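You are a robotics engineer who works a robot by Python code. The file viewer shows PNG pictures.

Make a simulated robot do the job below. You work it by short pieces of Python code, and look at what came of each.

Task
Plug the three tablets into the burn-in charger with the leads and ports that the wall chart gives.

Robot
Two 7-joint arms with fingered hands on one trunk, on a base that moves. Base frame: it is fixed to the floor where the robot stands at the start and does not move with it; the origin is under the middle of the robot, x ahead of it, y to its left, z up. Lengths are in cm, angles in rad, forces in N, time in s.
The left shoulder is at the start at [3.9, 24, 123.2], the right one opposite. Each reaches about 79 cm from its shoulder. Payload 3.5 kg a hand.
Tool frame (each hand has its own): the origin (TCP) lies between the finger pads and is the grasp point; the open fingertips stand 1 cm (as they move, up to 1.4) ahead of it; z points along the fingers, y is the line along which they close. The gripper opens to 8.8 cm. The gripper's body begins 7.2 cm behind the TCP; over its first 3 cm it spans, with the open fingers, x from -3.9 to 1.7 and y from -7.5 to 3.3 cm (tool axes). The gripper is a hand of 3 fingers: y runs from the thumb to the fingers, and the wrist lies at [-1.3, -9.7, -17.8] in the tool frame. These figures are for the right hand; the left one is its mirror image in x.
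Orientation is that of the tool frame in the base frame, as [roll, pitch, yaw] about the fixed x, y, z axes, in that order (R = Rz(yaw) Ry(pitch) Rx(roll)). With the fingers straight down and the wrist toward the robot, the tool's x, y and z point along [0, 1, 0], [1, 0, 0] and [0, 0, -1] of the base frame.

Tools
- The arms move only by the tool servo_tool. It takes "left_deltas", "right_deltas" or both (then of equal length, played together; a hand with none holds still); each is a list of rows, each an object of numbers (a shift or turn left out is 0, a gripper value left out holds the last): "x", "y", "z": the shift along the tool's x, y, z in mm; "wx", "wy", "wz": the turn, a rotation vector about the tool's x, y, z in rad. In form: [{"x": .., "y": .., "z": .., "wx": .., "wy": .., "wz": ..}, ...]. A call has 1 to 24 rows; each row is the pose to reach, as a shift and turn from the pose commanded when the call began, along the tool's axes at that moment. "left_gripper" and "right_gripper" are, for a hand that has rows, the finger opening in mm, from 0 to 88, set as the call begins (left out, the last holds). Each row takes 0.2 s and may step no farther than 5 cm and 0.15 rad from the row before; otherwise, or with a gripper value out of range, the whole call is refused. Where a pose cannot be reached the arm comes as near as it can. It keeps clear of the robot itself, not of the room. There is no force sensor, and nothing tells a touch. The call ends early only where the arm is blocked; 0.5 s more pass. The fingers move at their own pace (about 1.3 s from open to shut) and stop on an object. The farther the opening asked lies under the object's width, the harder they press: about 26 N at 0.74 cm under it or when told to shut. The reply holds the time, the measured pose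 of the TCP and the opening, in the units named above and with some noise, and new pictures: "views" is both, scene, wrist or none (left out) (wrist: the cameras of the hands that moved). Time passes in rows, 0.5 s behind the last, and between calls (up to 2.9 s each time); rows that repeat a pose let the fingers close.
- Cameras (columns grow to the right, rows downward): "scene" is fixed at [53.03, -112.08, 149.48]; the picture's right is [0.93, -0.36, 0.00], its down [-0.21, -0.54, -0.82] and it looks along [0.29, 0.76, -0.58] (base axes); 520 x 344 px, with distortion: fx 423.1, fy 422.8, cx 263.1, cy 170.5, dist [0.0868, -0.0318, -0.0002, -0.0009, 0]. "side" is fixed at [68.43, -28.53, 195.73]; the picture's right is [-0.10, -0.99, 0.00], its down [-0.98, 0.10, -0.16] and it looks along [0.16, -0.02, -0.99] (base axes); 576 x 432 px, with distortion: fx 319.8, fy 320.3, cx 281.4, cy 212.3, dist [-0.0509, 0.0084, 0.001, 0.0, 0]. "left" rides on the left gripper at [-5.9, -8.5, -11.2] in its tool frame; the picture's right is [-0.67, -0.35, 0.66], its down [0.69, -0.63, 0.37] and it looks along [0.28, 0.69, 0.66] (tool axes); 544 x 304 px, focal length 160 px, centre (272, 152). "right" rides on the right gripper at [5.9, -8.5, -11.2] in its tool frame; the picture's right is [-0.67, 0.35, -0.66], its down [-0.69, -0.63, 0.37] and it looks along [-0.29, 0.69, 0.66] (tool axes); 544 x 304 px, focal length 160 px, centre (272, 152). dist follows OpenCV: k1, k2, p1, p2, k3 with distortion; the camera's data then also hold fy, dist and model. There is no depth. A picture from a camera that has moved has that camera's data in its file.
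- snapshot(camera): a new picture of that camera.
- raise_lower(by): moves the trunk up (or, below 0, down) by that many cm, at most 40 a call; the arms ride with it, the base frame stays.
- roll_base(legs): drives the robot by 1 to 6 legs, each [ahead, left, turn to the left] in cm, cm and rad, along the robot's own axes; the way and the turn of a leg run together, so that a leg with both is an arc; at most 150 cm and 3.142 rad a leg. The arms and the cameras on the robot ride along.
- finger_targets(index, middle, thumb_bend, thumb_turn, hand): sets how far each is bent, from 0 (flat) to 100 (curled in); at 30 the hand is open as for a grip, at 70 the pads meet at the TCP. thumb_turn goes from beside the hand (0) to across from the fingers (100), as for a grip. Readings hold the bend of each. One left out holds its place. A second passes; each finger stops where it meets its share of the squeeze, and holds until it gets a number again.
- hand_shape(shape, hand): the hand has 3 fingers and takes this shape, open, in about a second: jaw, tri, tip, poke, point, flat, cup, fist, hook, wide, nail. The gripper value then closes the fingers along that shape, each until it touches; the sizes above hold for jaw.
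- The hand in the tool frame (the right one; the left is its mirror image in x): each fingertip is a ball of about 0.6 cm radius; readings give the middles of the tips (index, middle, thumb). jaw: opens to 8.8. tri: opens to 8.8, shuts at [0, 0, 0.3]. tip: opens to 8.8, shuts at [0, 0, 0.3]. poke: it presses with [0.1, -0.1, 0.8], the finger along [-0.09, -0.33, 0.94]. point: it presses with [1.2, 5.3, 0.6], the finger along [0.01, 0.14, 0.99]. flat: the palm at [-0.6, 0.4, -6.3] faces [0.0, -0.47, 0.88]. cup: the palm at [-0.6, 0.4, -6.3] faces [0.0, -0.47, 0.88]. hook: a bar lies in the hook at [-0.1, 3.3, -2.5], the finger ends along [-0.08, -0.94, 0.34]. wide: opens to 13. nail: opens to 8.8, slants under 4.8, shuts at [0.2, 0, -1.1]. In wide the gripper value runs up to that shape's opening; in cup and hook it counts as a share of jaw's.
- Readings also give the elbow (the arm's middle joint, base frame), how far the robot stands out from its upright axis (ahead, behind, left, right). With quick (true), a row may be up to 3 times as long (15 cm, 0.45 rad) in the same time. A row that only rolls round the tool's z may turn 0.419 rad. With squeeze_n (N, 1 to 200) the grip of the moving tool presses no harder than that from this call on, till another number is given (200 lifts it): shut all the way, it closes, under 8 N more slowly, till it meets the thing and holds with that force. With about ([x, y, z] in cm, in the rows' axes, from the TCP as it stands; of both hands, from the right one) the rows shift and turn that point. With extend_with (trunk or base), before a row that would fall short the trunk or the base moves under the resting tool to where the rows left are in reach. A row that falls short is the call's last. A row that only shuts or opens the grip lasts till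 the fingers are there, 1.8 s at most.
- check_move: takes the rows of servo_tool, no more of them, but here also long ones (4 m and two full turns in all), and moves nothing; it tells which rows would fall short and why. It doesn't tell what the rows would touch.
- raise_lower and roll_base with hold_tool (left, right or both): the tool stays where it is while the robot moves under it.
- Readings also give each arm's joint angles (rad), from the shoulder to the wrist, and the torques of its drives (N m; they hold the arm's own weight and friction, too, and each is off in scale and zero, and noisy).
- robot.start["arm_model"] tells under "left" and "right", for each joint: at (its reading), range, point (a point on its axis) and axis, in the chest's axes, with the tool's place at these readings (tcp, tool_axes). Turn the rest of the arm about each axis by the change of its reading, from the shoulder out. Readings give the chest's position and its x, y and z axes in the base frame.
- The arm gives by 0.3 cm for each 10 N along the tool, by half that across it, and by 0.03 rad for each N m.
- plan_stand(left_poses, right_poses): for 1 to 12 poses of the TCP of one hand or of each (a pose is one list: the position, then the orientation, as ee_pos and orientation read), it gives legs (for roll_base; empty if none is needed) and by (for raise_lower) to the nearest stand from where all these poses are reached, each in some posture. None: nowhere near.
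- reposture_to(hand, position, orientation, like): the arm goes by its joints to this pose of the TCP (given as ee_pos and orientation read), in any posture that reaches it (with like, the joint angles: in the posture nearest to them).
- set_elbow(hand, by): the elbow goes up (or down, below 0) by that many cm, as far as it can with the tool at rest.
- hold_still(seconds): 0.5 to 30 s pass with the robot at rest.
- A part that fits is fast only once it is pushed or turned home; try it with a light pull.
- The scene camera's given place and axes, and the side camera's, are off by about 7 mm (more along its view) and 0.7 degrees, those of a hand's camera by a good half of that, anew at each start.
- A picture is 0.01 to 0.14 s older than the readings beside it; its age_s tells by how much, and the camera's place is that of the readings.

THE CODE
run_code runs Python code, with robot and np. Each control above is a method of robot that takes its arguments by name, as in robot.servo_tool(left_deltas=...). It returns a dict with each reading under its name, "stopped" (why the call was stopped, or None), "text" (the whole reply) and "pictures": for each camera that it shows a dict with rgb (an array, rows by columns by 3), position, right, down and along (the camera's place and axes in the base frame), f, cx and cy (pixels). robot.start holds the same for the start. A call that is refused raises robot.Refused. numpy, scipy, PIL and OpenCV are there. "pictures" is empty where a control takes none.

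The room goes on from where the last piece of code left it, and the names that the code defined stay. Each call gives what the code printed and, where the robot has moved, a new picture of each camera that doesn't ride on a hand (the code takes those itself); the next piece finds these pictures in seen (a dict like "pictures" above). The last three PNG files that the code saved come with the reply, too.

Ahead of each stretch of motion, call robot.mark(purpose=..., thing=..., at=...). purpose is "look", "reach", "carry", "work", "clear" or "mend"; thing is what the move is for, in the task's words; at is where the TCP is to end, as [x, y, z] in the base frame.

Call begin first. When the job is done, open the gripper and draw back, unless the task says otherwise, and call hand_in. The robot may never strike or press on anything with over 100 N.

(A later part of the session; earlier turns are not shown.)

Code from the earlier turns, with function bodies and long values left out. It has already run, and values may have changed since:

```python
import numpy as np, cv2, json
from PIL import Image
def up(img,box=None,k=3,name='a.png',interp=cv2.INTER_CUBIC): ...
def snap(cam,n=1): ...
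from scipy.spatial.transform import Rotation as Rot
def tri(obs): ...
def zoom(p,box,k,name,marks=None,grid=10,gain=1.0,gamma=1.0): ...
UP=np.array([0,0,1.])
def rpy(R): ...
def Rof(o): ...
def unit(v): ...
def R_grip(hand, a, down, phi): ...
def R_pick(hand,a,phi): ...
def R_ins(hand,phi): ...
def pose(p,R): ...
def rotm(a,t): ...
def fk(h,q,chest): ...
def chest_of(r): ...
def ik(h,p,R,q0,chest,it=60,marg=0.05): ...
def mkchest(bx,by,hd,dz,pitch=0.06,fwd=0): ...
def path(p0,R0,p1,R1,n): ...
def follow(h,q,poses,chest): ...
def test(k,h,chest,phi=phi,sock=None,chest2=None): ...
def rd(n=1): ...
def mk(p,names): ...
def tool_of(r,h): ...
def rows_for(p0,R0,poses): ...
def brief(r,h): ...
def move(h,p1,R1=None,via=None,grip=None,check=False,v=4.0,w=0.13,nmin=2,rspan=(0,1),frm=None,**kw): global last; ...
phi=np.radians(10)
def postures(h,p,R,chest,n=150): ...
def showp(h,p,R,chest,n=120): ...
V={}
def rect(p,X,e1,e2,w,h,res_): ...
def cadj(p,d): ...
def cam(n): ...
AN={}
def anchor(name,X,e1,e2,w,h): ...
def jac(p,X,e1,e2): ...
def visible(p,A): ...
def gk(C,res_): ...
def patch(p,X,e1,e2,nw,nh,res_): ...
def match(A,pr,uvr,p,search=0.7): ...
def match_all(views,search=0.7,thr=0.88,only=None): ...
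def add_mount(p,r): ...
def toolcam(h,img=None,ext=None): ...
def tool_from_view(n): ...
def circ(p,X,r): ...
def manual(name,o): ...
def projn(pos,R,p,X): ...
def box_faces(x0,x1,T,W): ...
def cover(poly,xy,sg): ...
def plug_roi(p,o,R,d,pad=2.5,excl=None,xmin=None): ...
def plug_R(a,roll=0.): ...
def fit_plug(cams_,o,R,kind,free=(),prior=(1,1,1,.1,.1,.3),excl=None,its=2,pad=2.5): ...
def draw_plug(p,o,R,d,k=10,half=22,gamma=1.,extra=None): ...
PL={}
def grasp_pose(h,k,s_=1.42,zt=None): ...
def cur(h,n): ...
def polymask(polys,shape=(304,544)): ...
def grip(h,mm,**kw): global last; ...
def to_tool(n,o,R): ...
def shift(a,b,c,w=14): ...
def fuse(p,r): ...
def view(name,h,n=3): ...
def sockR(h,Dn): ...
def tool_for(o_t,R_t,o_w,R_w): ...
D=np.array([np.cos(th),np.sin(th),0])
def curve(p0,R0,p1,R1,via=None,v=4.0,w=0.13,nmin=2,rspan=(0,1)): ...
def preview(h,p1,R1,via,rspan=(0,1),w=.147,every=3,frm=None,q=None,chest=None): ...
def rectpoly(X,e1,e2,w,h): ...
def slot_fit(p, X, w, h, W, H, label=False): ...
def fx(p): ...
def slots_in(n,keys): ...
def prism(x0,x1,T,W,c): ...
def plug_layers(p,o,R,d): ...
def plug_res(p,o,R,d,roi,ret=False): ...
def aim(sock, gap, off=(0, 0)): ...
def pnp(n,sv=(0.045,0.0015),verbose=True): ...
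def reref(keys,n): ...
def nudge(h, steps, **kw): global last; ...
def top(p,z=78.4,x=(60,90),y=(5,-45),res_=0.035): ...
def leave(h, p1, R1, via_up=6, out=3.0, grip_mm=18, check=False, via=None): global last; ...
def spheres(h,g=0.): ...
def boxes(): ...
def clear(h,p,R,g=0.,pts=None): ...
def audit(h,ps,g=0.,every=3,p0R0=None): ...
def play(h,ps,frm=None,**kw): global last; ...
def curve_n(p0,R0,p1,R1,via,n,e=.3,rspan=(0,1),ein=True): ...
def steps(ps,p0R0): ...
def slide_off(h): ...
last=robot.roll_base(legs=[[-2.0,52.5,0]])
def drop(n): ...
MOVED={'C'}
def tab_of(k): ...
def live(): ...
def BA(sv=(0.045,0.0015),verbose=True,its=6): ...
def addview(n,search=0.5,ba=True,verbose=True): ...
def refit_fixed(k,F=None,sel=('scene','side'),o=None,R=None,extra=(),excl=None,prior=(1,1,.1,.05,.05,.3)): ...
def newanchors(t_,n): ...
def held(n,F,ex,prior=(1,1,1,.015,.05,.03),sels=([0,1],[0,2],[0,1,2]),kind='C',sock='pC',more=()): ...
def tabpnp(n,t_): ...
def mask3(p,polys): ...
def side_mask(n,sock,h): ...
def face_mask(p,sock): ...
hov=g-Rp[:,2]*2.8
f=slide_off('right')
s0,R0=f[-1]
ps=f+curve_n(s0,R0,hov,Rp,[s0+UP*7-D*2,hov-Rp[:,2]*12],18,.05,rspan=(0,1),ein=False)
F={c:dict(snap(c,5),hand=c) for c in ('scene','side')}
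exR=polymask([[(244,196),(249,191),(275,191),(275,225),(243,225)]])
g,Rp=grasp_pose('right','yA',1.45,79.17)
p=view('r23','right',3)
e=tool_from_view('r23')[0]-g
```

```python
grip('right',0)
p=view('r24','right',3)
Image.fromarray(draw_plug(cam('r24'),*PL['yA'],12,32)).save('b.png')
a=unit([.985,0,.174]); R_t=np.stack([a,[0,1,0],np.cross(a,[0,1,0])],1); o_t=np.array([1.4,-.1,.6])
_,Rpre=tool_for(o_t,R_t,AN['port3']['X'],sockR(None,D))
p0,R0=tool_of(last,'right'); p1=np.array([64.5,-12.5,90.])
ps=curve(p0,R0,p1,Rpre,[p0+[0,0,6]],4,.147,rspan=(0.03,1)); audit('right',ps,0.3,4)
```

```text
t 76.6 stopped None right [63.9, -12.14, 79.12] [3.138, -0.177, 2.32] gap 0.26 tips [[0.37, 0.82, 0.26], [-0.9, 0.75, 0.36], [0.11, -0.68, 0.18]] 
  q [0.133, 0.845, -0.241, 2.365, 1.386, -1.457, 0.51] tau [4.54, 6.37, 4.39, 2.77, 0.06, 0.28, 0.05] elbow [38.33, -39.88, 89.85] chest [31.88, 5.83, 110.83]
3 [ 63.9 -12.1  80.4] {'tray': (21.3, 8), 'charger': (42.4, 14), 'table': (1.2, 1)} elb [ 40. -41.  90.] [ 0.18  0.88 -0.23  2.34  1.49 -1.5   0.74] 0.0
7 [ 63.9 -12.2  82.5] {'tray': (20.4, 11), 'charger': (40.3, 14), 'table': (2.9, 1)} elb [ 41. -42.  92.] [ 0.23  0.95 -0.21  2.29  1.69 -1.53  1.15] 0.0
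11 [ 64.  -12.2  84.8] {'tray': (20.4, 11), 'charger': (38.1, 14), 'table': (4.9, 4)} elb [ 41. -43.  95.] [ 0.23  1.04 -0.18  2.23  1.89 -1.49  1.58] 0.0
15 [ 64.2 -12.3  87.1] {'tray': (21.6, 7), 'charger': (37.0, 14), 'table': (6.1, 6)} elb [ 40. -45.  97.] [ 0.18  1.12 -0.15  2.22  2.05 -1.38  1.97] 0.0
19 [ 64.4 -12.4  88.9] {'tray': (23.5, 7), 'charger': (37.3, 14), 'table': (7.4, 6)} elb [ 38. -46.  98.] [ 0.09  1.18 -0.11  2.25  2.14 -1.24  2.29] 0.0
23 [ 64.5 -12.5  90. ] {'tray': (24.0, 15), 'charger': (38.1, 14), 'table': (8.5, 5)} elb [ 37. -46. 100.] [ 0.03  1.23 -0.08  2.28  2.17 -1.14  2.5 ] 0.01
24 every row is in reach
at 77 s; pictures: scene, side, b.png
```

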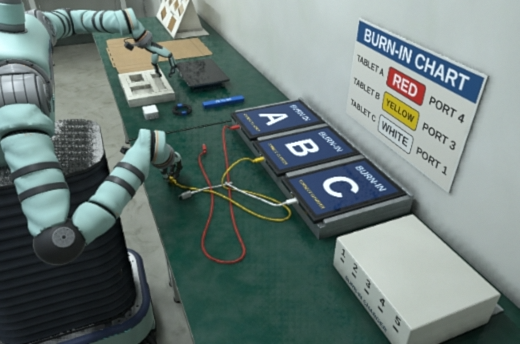

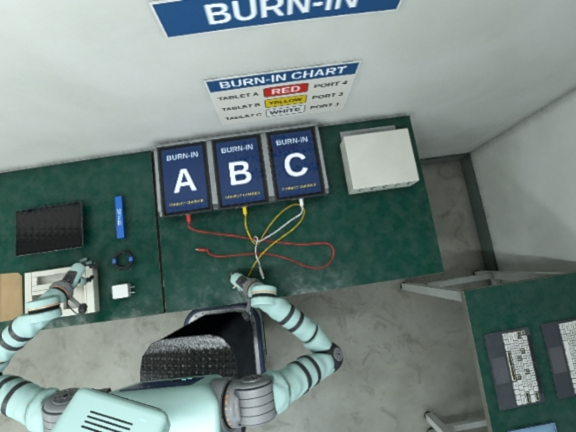

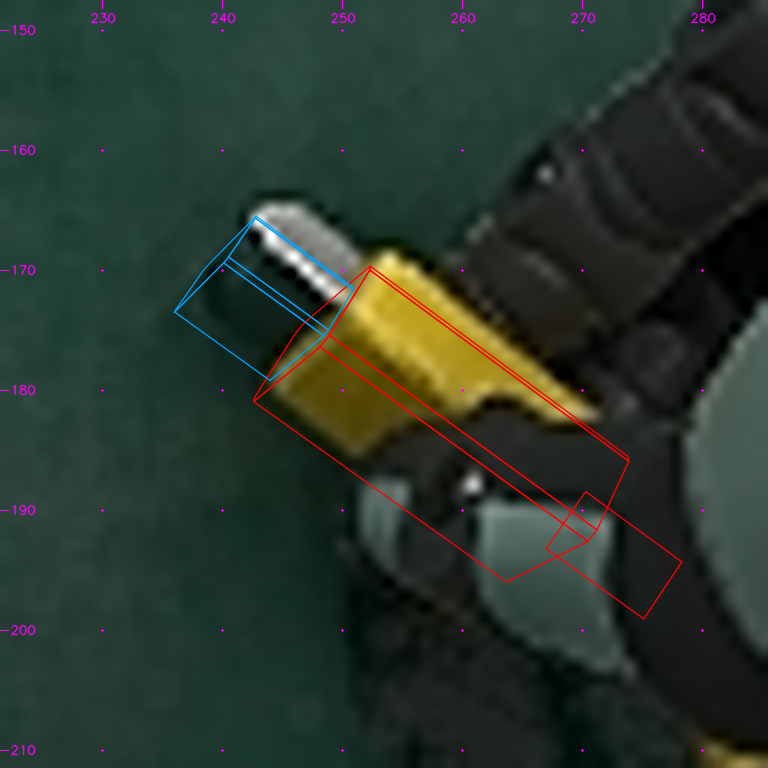

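```python
robot.mark(purpose='carry',thing='yellow lead, large plug to port 3',at=[90.9,-68.6,82.8])
ps=curve(p0,R0,p1,Rpre,[p0+[0,0,8]],4,.147,rspan=(0.03,1))
play('right',ps)
F={c:dict(snap(c,4),hand=c) for c in ('scene','side')}
Image.fromarray(np.hstack([zoom(F['scene'],(140,120,320,270),5,None),zoom(F['side'],(185,185,340,335),5,None)])).save('a.png')
```

```text
t 81.9 stopped None right [64.58, -12.51, 90.07] [-1.575, 0.004, -0.134] gap 0.16 tips [[0.26, 0.75, 0.28], [-0.9, 0.75, 0.36], [-0.12, -0.73, 0.17]] 
  q [0.035, 1.253, -0.086, 2.292, 2.176, -1.115, 2.503] tau [5.02, 9.59, 6.54, 2.32, 0.45, 0.57, 0.08] elbow [37.08, -46.65, 100.47] chest [31.91, 5.78, 110.79]
  err [ 0.08 -0.01  0.07] [-0.004  0.005  0.004]
at 82 s; pictures: scene, side, a.png
```

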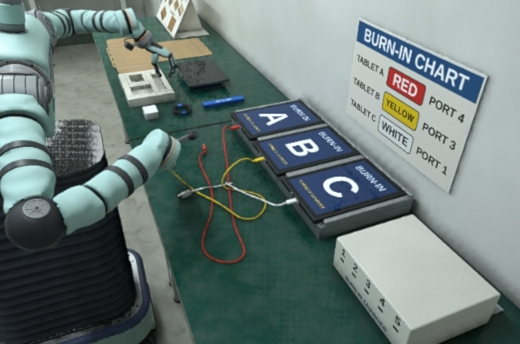

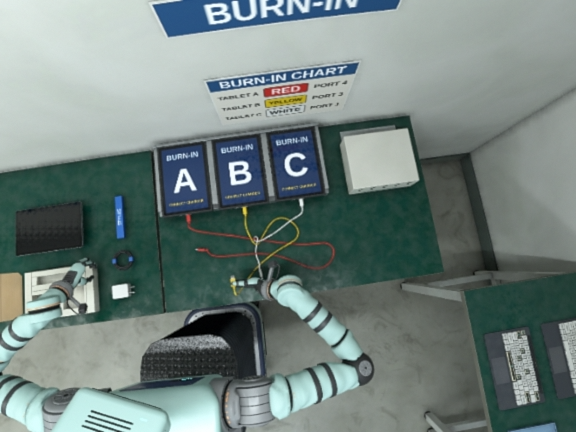

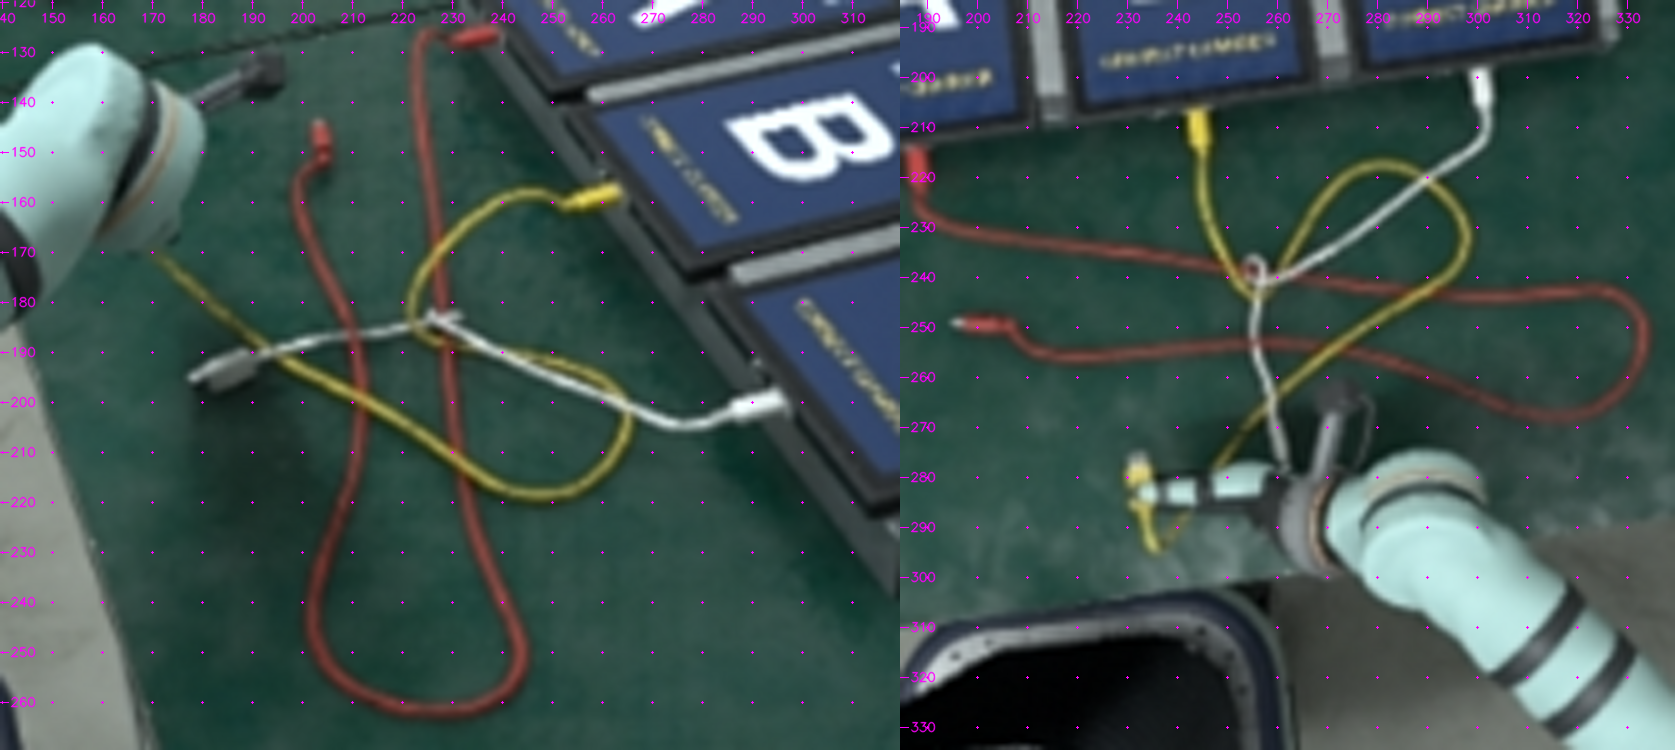

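```python
last=robot.roll_base(legs=[[0.5,-25,0]])
print(last['robot x, y, heading'],last['stopped']); brief(last,'right')
F={c:dict(snap(c,4),hand=c) for c in ('scene','side')}
Image.fromarray(np.hstack([zoom(F['scene'],(140,120,320,270),5,None),zoom(F['side'],(185,185,340,335),5,None)])).save('a.png')
p=view('r25','right',2); up(p['rgb'],None,3,'b.png')
```

```text
[29.54, -19.21, 0.002] None
t 84.1 stopped None right [64.98, -37.7, 89.99] [-1.572, 0.001, -0.138] gap 0.18 tips [[0.26, 0.75, 0.28], [-0.9, 0.75, 0.36], [-0.12, -0.73, 0.17]] 
  q [0.035, 1.25, -0.087, 2.292, 2.175, -1.115, 2.499] tau [4.76, 9.25, 6.09, 2.49, 0.4, 0.51, 0.08] elbow [37.84, -71.76, 100.43] chest [32.31, -19.31, 110.92]
at 84 s; pictures: scene, side, a.png, b.png
```

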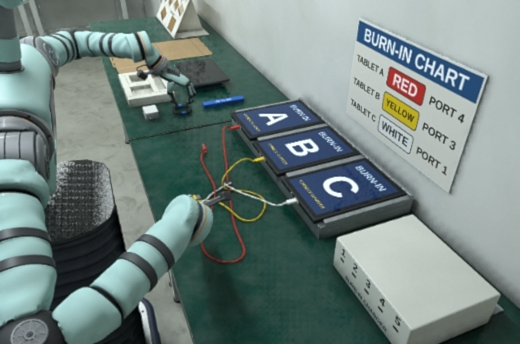

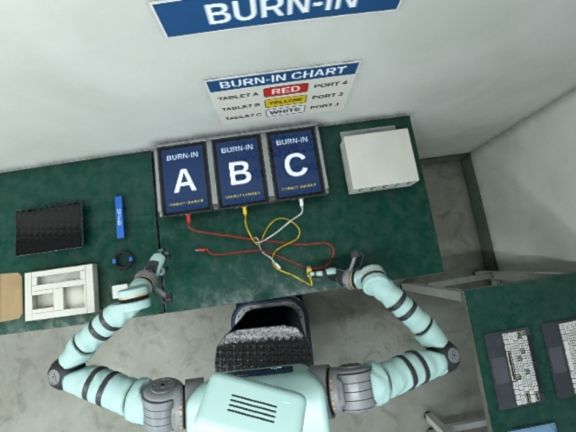

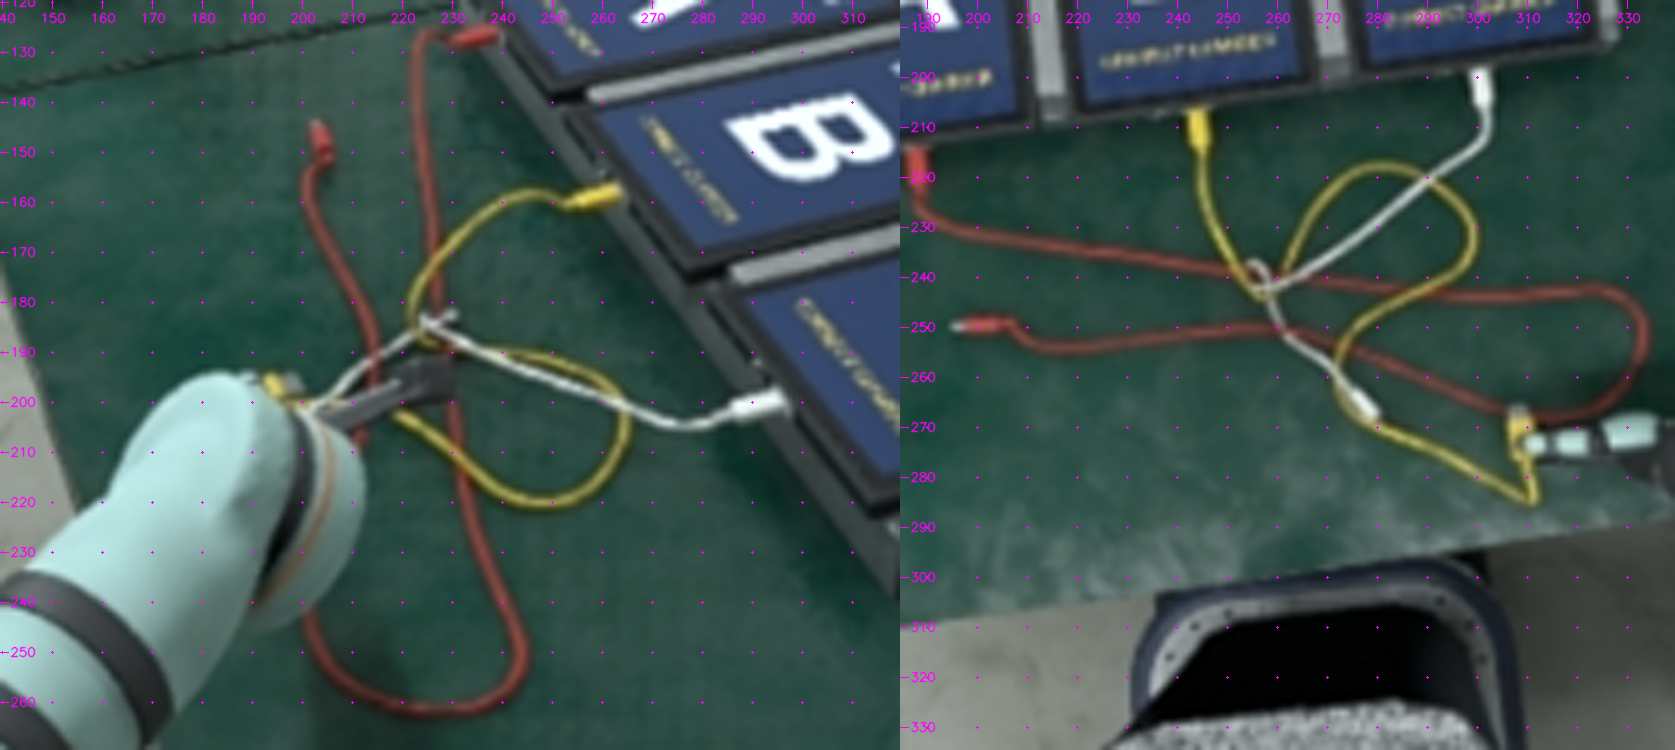

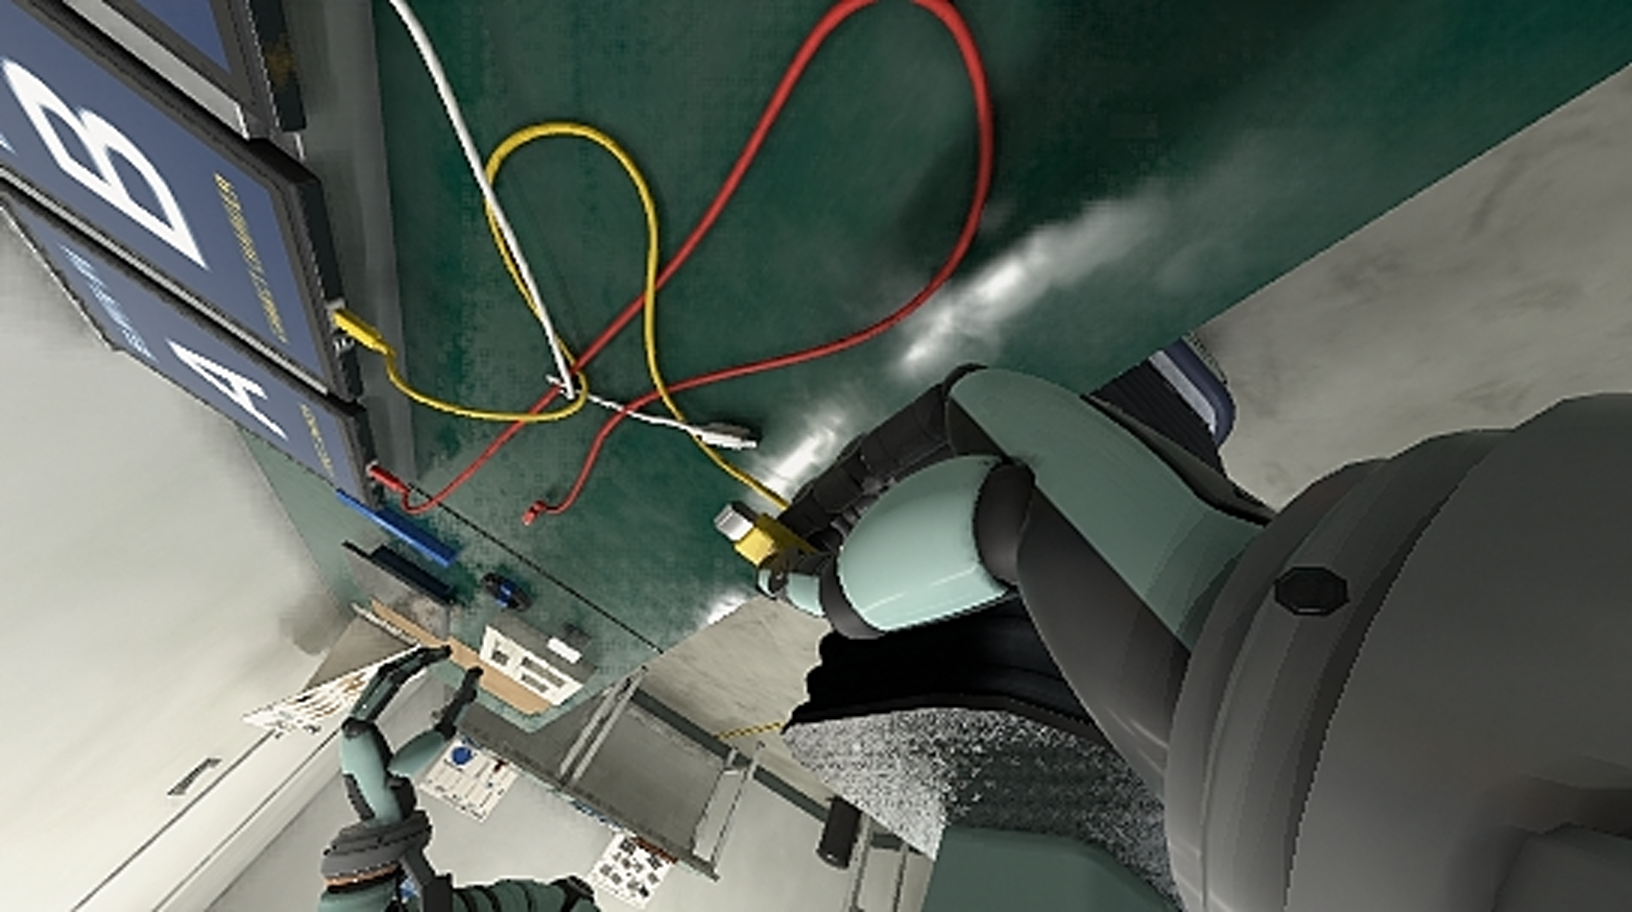

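```python
last=robot.roll_base(legs=[[1.3,-24.5,0]])
print(last['robot x, y, heading'],last['stopped']); brief(last,'right')
F={c:dict(snap(c,4),hand=c) for c in ('scene','side')}
Image.fromarray(np.hstack([zoom(F['scene'],(160,120,340,300),4,None),zoom(F['side'],(185,150,410,330),4,None)])).save('a.png')
p=view('r26','right',4); up(p['rgb'],None,3,'b.png')
p=view('l13','left',4); up(p['rgb'],None,3,'c.png')
```

```text
[30.72, -43.82, -0.001] None
t 86.7 stopped None right [66.3, -62.18, 90.04] [-1.572, 0.001, -0.135] gap 0.18 tips [[0.26, 0.75, 0.28], [-0.9, 0.75, 0.36], [-0.12, -0.73, 0.17]] 
  q [0.035, 1.25, -0.087, 2.292, 2.173, -1.115, 2.499] tau [4.84, 9.14, 6.42, 2.58, 0.3, 0.44, 0.02] elbow [39.32, -96.03, 100.5] chest [33.68, -43.91, 110.93]
at 87 s; pictures: scene, side, a.png, b.png, c.png
```

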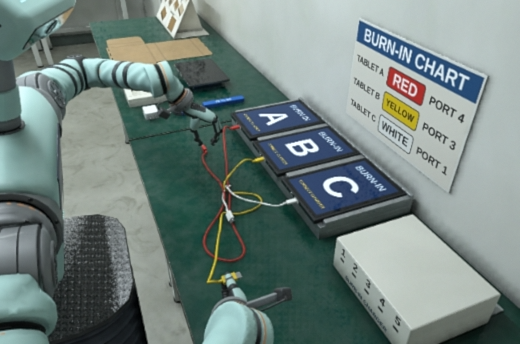

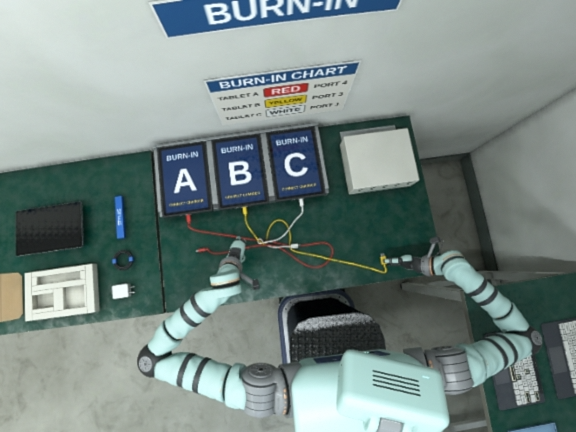

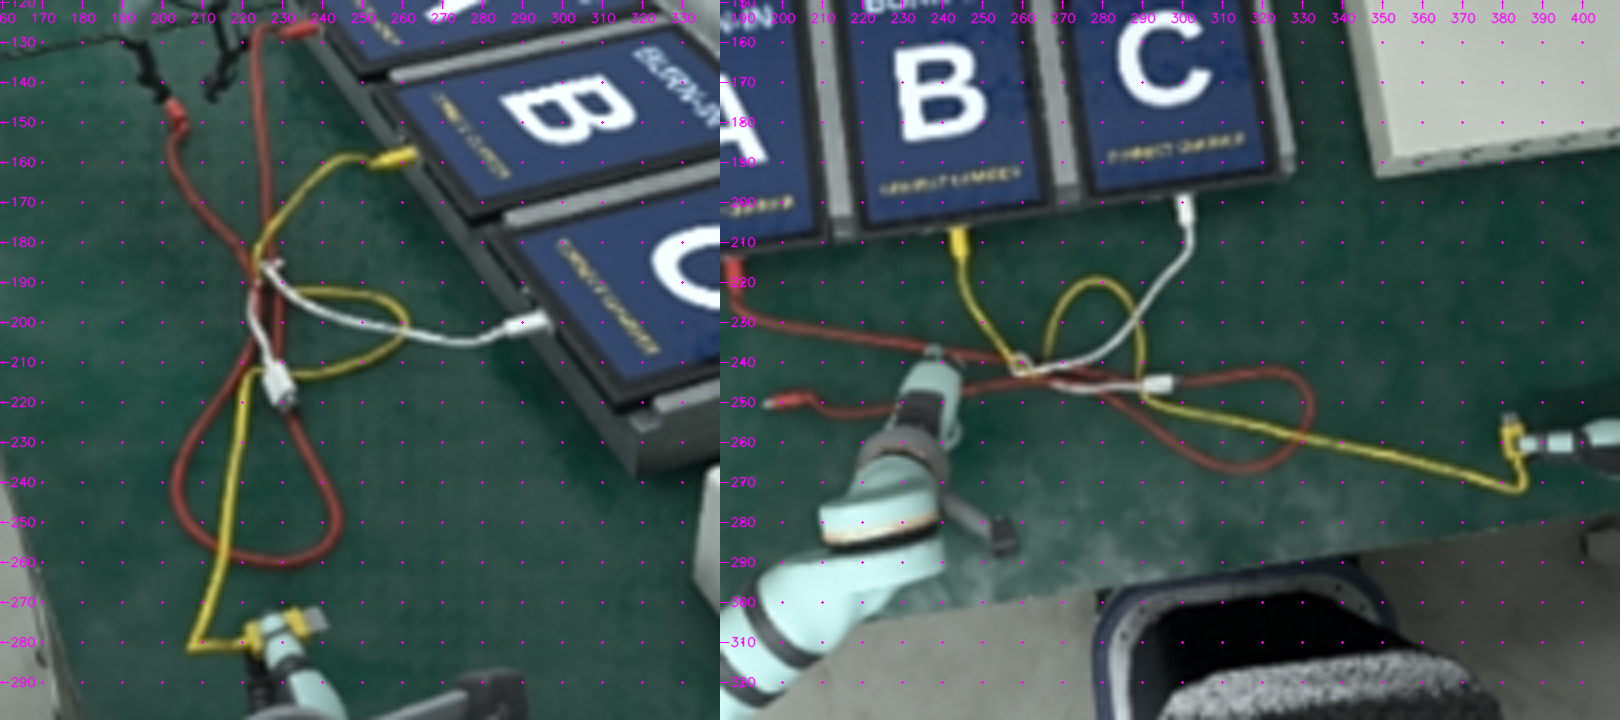

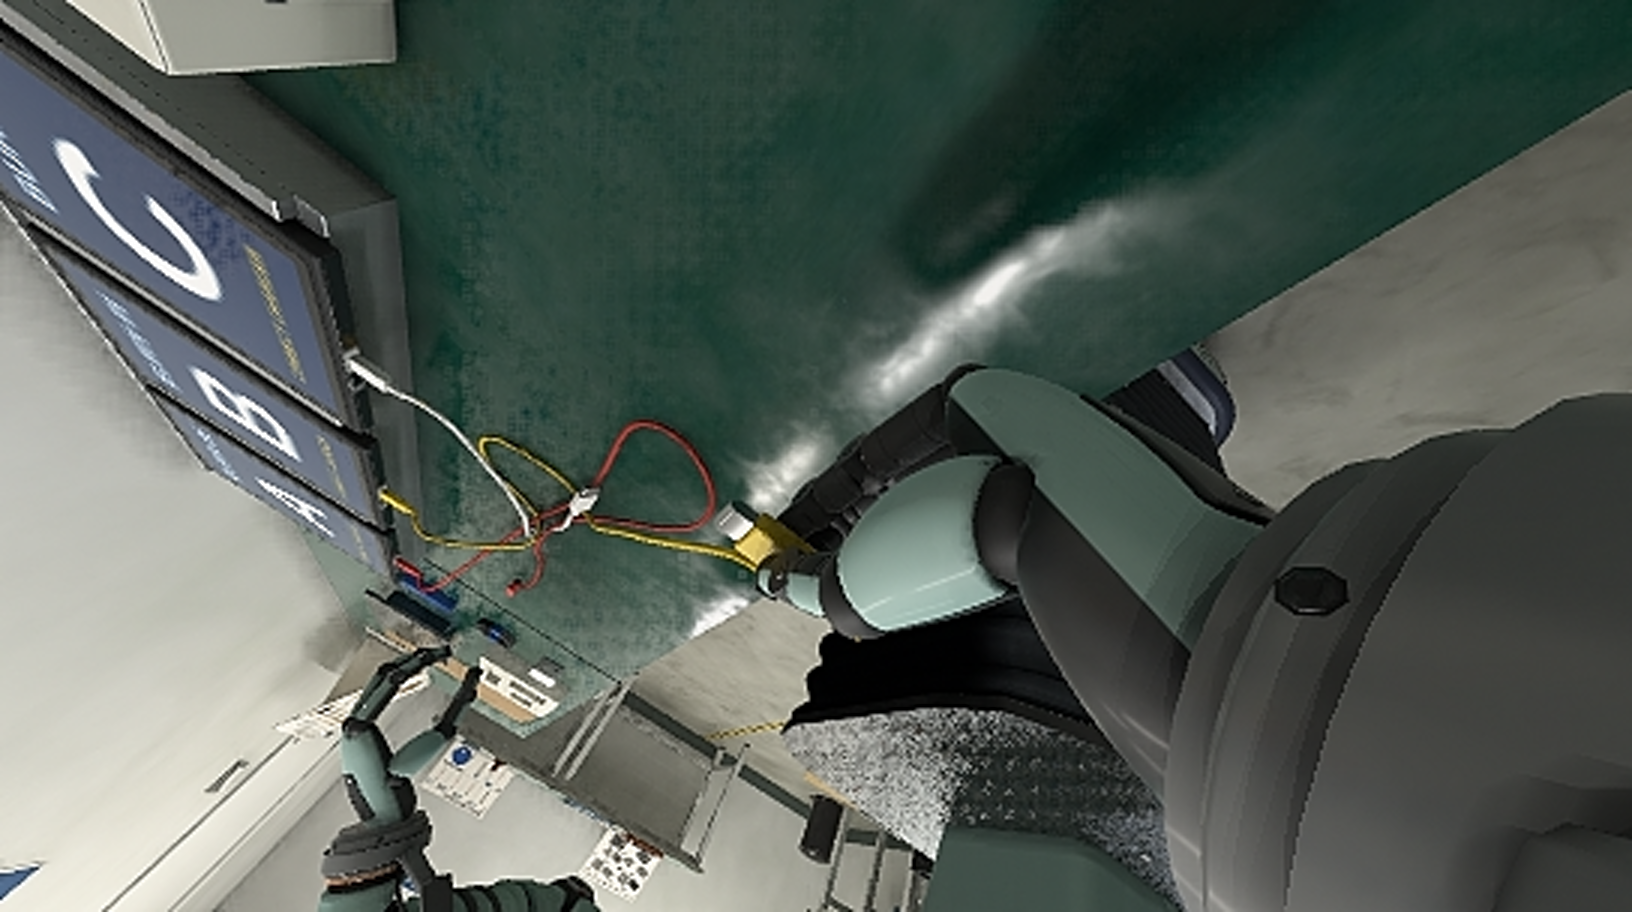

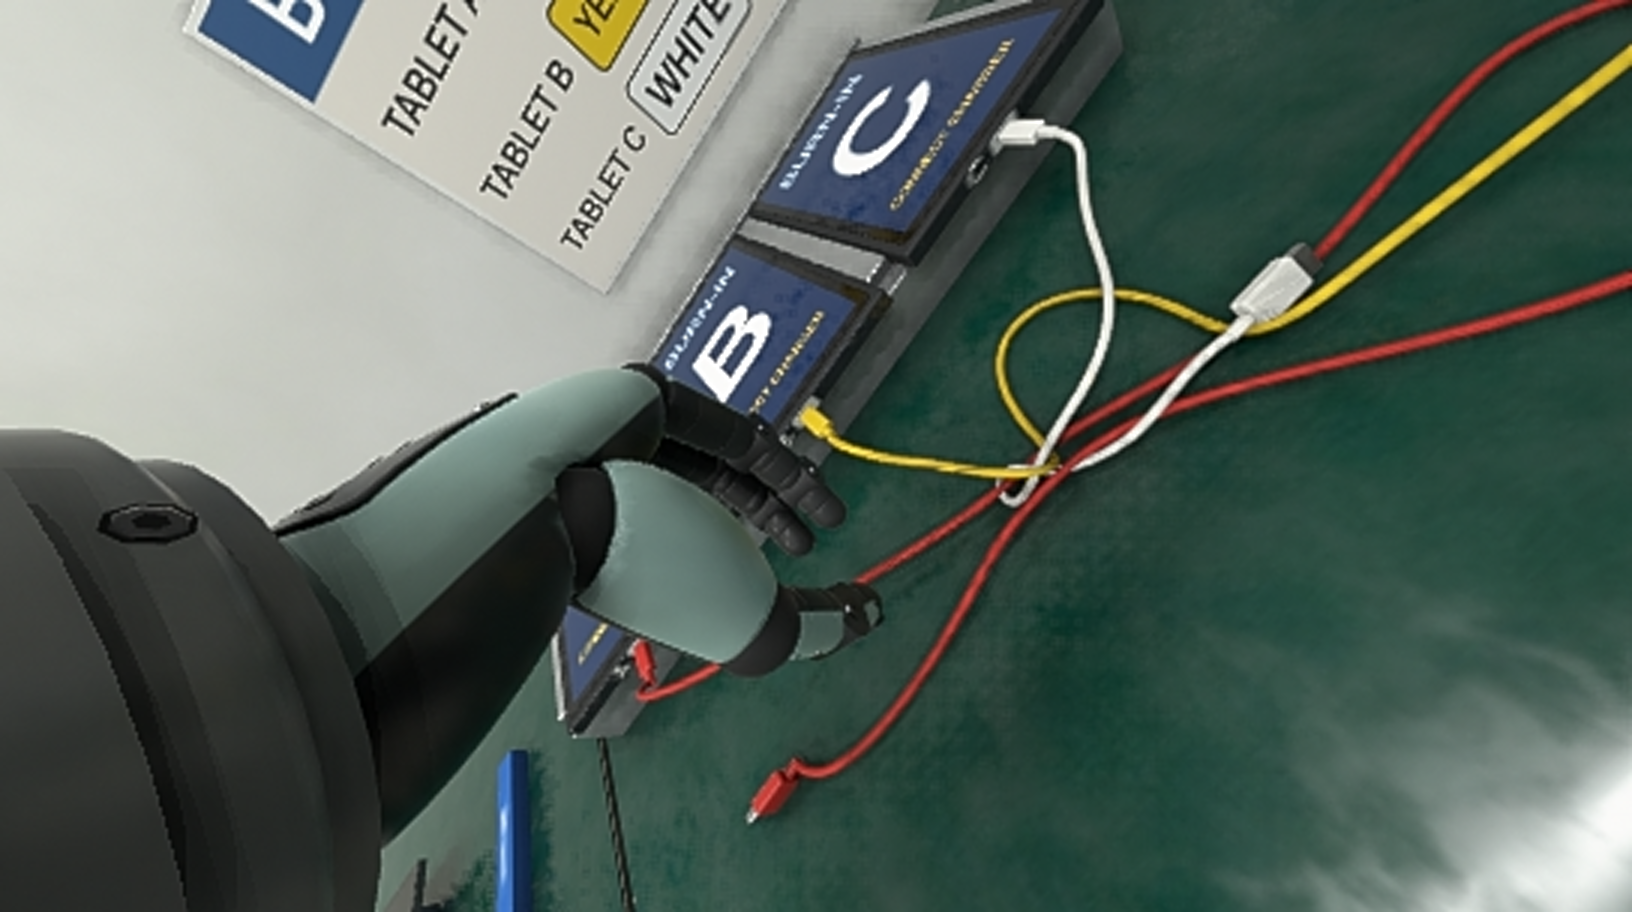

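```python
addview('l13',verbose=False); addview('r26',verbose=False)
Image.fromarray(np.hstack([zoom(V['l13'],(395,65,465,135),11,None,gamma=.8),zoom(V['r26'],(175,145,225,195),15.4,None,gamma=.8)[:770,:770]])).save('a.png')
Image.fromarray(np.hstack([zoom(F['scene'],(210,195,250,235),19,None),zoom(F['side'],(272,228,312,268),19,None)])).save('b.png')
print(tri([(cam('l13'),(430.5,90.5)),(fx(F['scene']),(230.5,218)),(fx(F['side']),(297,245.3))]),tri([(cam('l13'),(416,103.5)),(fx(F['scene']),(227.5,211)),(fx(F['side']),(290.3,245.7))]))
```

```text
l13 ['w03', 'w13'] [-0.007 -0.015 -0.013 -0.001  0.001 -0.   ]
r26 [] [0. 0. 0. 0. 0. 0.]
(array([ 74.83, -34.7 ,  79.19]), array([-0.2, -0.2, -0.4,  0.3, -0.2,  0.1])) (array([ 74.84, -32.41,  79.73]), array([-0.1, -0. , -0.1,  0.1,  0.3,  0.3]))
at 87 s; pictures: a.png, b.png
```

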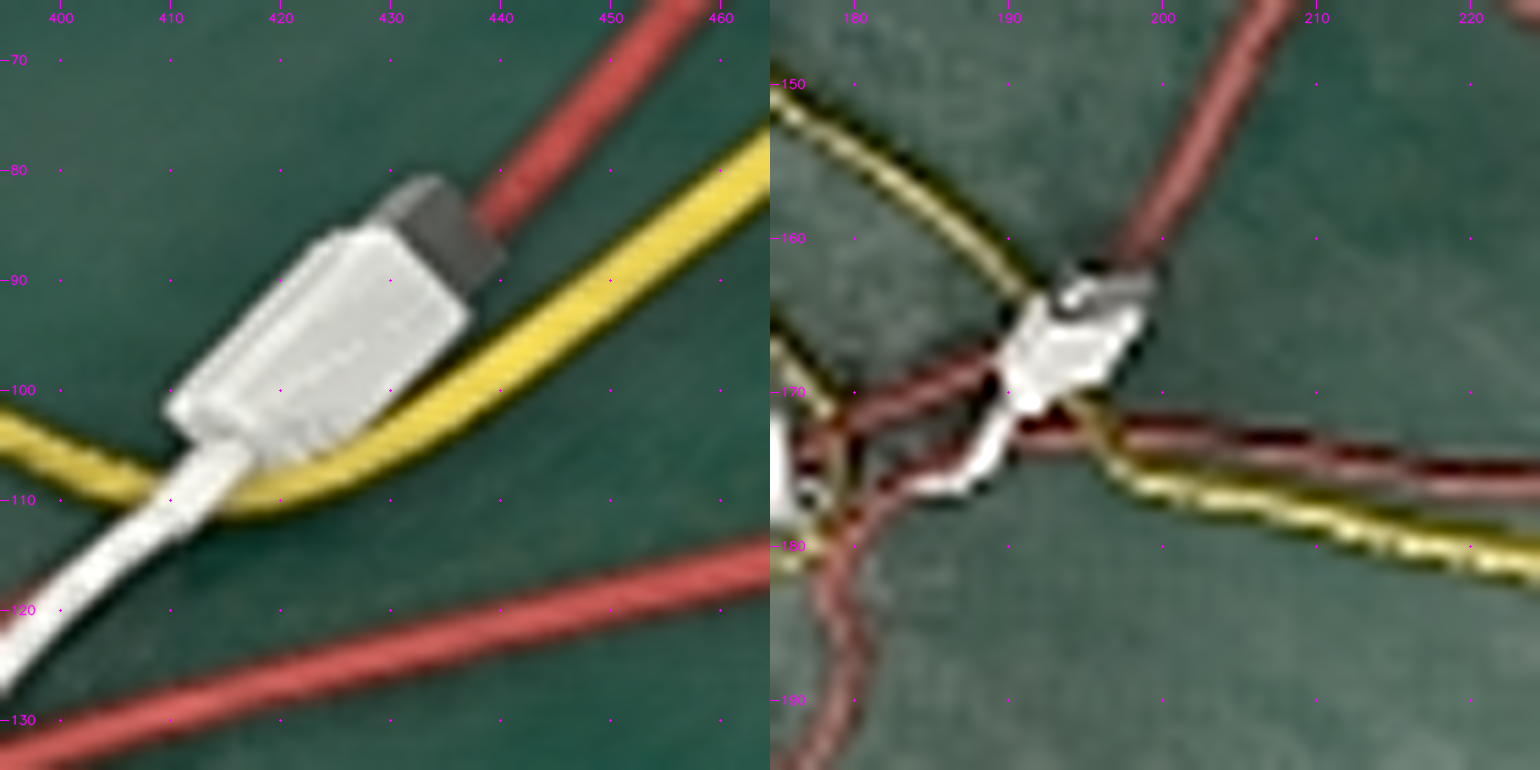

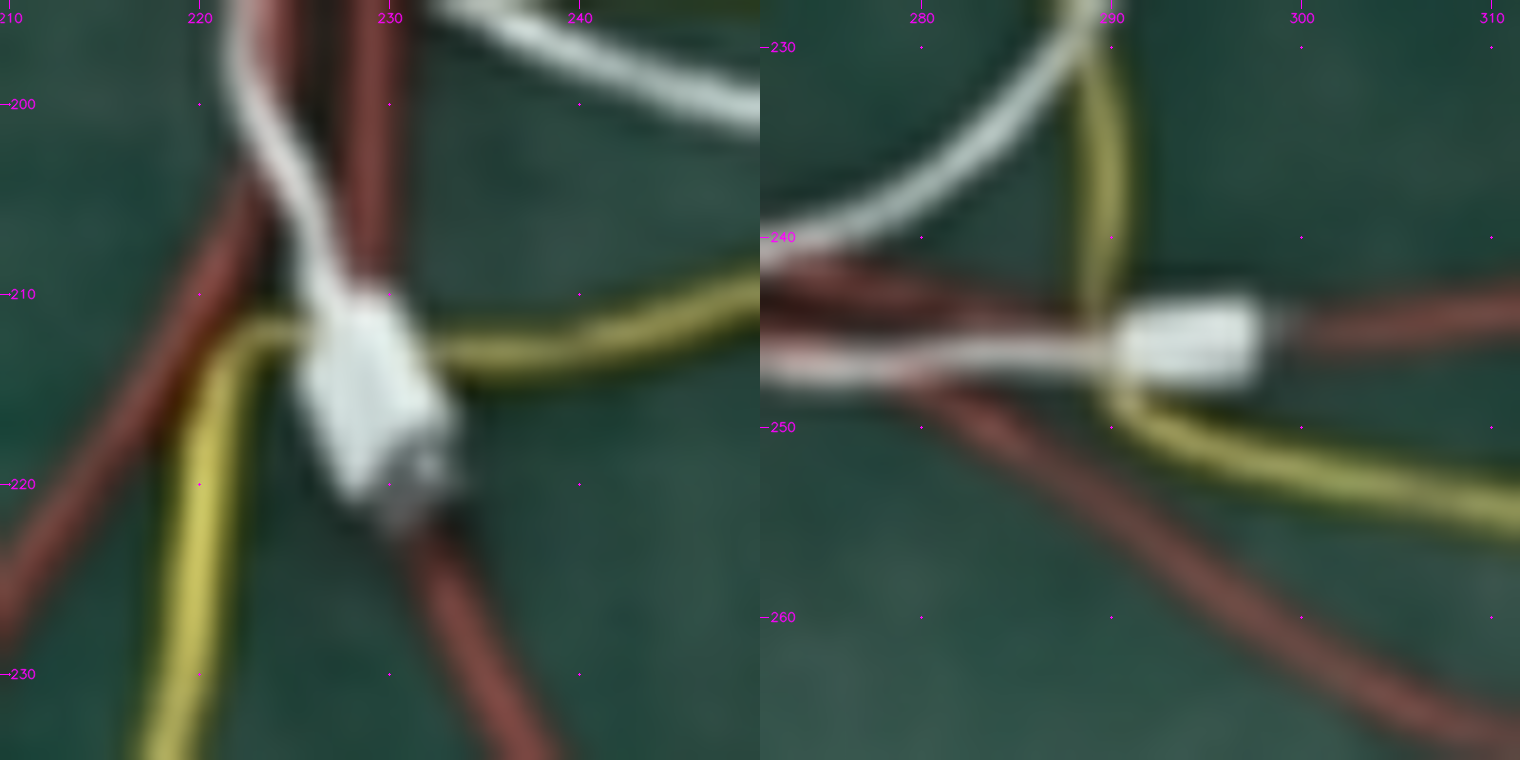

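```python
o=np.array([74.83,-34.7,79.19]); a=unit([0,-2.3,-.54])
best=None
for roll in (-1.0,-.6,.6,1.0):
    cs=[cam('l13'),fx(F['scene']),fx(F['side'])]
    r_=fit_plug(cs,o,plug_R(a,roll),'A',its=2,prior=(1,1,1,.5,.3,.3),pad=1.5)
    print(roll,r_[0].round(2),np.degrees(rpy(r_[1])).round(1),round(r_[4]))
    if best is None or r_[4]<best[4]: best=r_
PL['wA']=best[:3]
Image.fromarray(np.hstack([draw_plug(p,*PL['wA'],10,24) for p in cs])).save('a.png')
pl0,Rl0=tool_of(last,'left'); pr0,Rr0=tool_of(last,'right')
Rl=R_pick('left',[0,-1,0],phi); hl=np.array([74.85,-33.2,79.5])-Rl[:,2]*6.5
psl=curve_n(pl0,Rl0,hl,Rl,[hl+[0,3,3]],8,.55); psr=curve_n(pr0,Rr0,pr0+[-.5,1.0,-6.3],Rr0,[],8,.55)
print(steps(psl,(pl0,Rl0))); audit('left',psl,2.1,4); audit('right',psr,.3,8)
```

```text
-1.0 [ 74.95 -34.82  79.05] [-36.2   9.6 -87.3] 824
-0.6 [ 74.95 -34.82  79.05] [-36.2   9.6 -87.3] 815
0.6 [ 74.88 -34.82  79.15] [103.    5.1 -90. ] 1426
1.0 [ 74.88 -34.82  79.15] [103.    5.2 -90. ] 1435
(np.float64(3.11), 0.039)
3 [ 74.8 -26.5  88.7] {'tray': (13.7, 4), 'charger': (31.2, 5), 'table': (9.7, 1)} elb [55.  3. 99.] [ 0.78  1.04 -0.6   2.39  1.31 -1.85  1.74] 0.0
7 [ 74.8 -32.1  85.9] {'tray': (12.8, 6), 'charger': (26.5, 5), 'table': (6.8, 1)} elb [57. -2. 95.] [ 0.8   0.84 -0.74  2.33  1.16 -1.93  1.94] 0.01
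8 every row is in reach
7 [ 65.8 -61.2  83.7] {'tray': (27.5, 0), 'charger': (20.5, 15), 'table': (2.2, 5)} elb [ 38. -94.  96.] [ 0.03  1.1  -0.23  2.2   2.02 -1.1   2.4 ] 0.01
8 every row is in reach
at 87 s; pictures: scene, side, a.png
```

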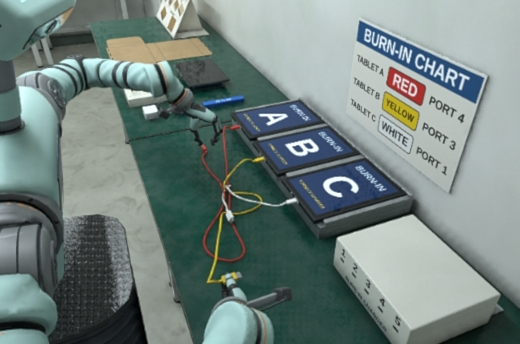

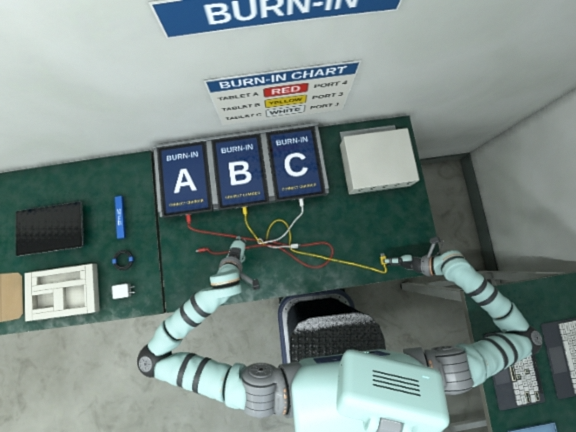

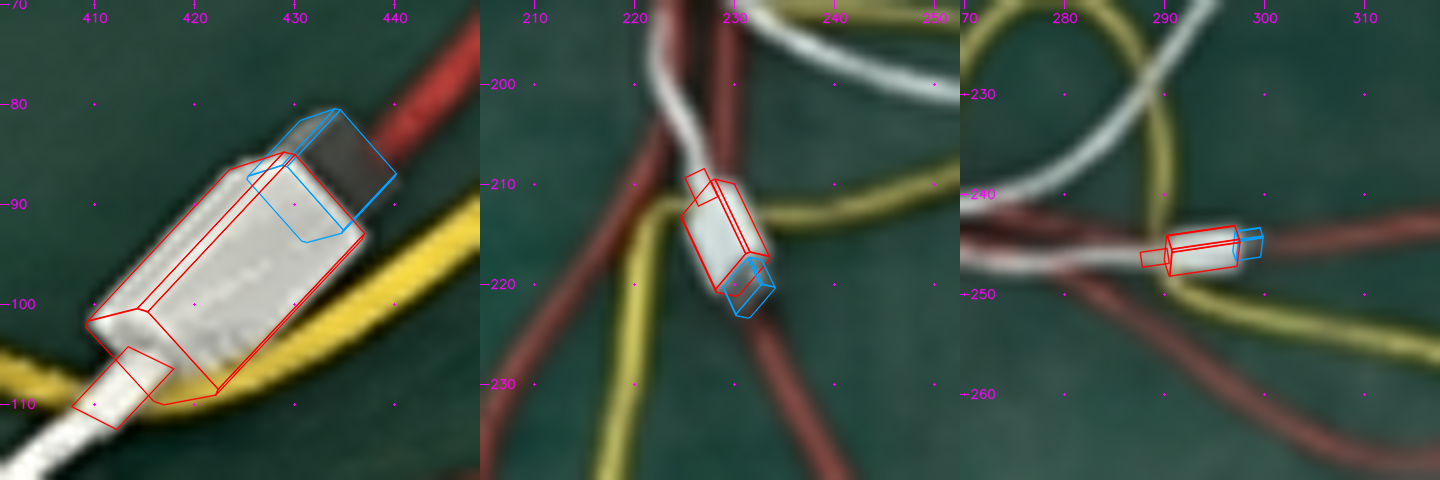

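```python
import inspect
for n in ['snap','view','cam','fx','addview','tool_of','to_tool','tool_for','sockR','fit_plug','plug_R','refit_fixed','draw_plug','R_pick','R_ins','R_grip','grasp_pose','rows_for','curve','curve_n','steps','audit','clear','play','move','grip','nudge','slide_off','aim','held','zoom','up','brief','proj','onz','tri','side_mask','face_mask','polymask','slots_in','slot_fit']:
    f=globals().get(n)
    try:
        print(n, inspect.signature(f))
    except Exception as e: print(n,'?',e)
print(len(psl),len(psr))
print(brief(last))
print({k:(np.round(v[0],2) if isinstance(v,tuple) else v) for k,v in PL.items()})
```

```text
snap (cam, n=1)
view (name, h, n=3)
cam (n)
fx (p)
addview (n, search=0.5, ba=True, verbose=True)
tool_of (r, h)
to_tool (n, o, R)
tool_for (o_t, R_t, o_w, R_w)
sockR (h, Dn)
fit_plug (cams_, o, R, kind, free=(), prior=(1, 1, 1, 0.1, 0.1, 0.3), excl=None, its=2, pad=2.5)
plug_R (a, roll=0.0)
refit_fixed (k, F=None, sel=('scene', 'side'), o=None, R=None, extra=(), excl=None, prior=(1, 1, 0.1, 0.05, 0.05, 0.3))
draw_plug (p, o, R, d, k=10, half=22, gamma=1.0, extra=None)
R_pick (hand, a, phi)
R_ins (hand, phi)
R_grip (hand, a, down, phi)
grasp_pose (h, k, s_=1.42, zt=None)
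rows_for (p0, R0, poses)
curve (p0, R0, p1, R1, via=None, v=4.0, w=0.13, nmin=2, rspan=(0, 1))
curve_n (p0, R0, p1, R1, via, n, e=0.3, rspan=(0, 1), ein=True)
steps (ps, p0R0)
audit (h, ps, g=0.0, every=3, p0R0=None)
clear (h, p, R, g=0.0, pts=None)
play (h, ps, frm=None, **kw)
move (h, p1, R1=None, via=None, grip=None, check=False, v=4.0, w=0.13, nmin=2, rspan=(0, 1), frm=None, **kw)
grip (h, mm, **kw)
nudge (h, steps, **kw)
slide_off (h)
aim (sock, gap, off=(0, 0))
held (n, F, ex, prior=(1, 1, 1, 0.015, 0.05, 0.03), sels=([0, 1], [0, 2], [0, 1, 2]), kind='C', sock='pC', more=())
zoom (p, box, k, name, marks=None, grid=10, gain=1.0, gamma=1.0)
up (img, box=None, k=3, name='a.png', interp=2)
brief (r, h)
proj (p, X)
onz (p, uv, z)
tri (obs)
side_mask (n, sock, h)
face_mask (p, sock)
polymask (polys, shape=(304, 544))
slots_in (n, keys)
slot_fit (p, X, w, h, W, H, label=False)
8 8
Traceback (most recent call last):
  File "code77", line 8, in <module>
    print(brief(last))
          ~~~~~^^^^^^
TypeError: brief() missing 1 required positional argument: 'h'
at 87 s; pictures: none, as the robot has not moved
```

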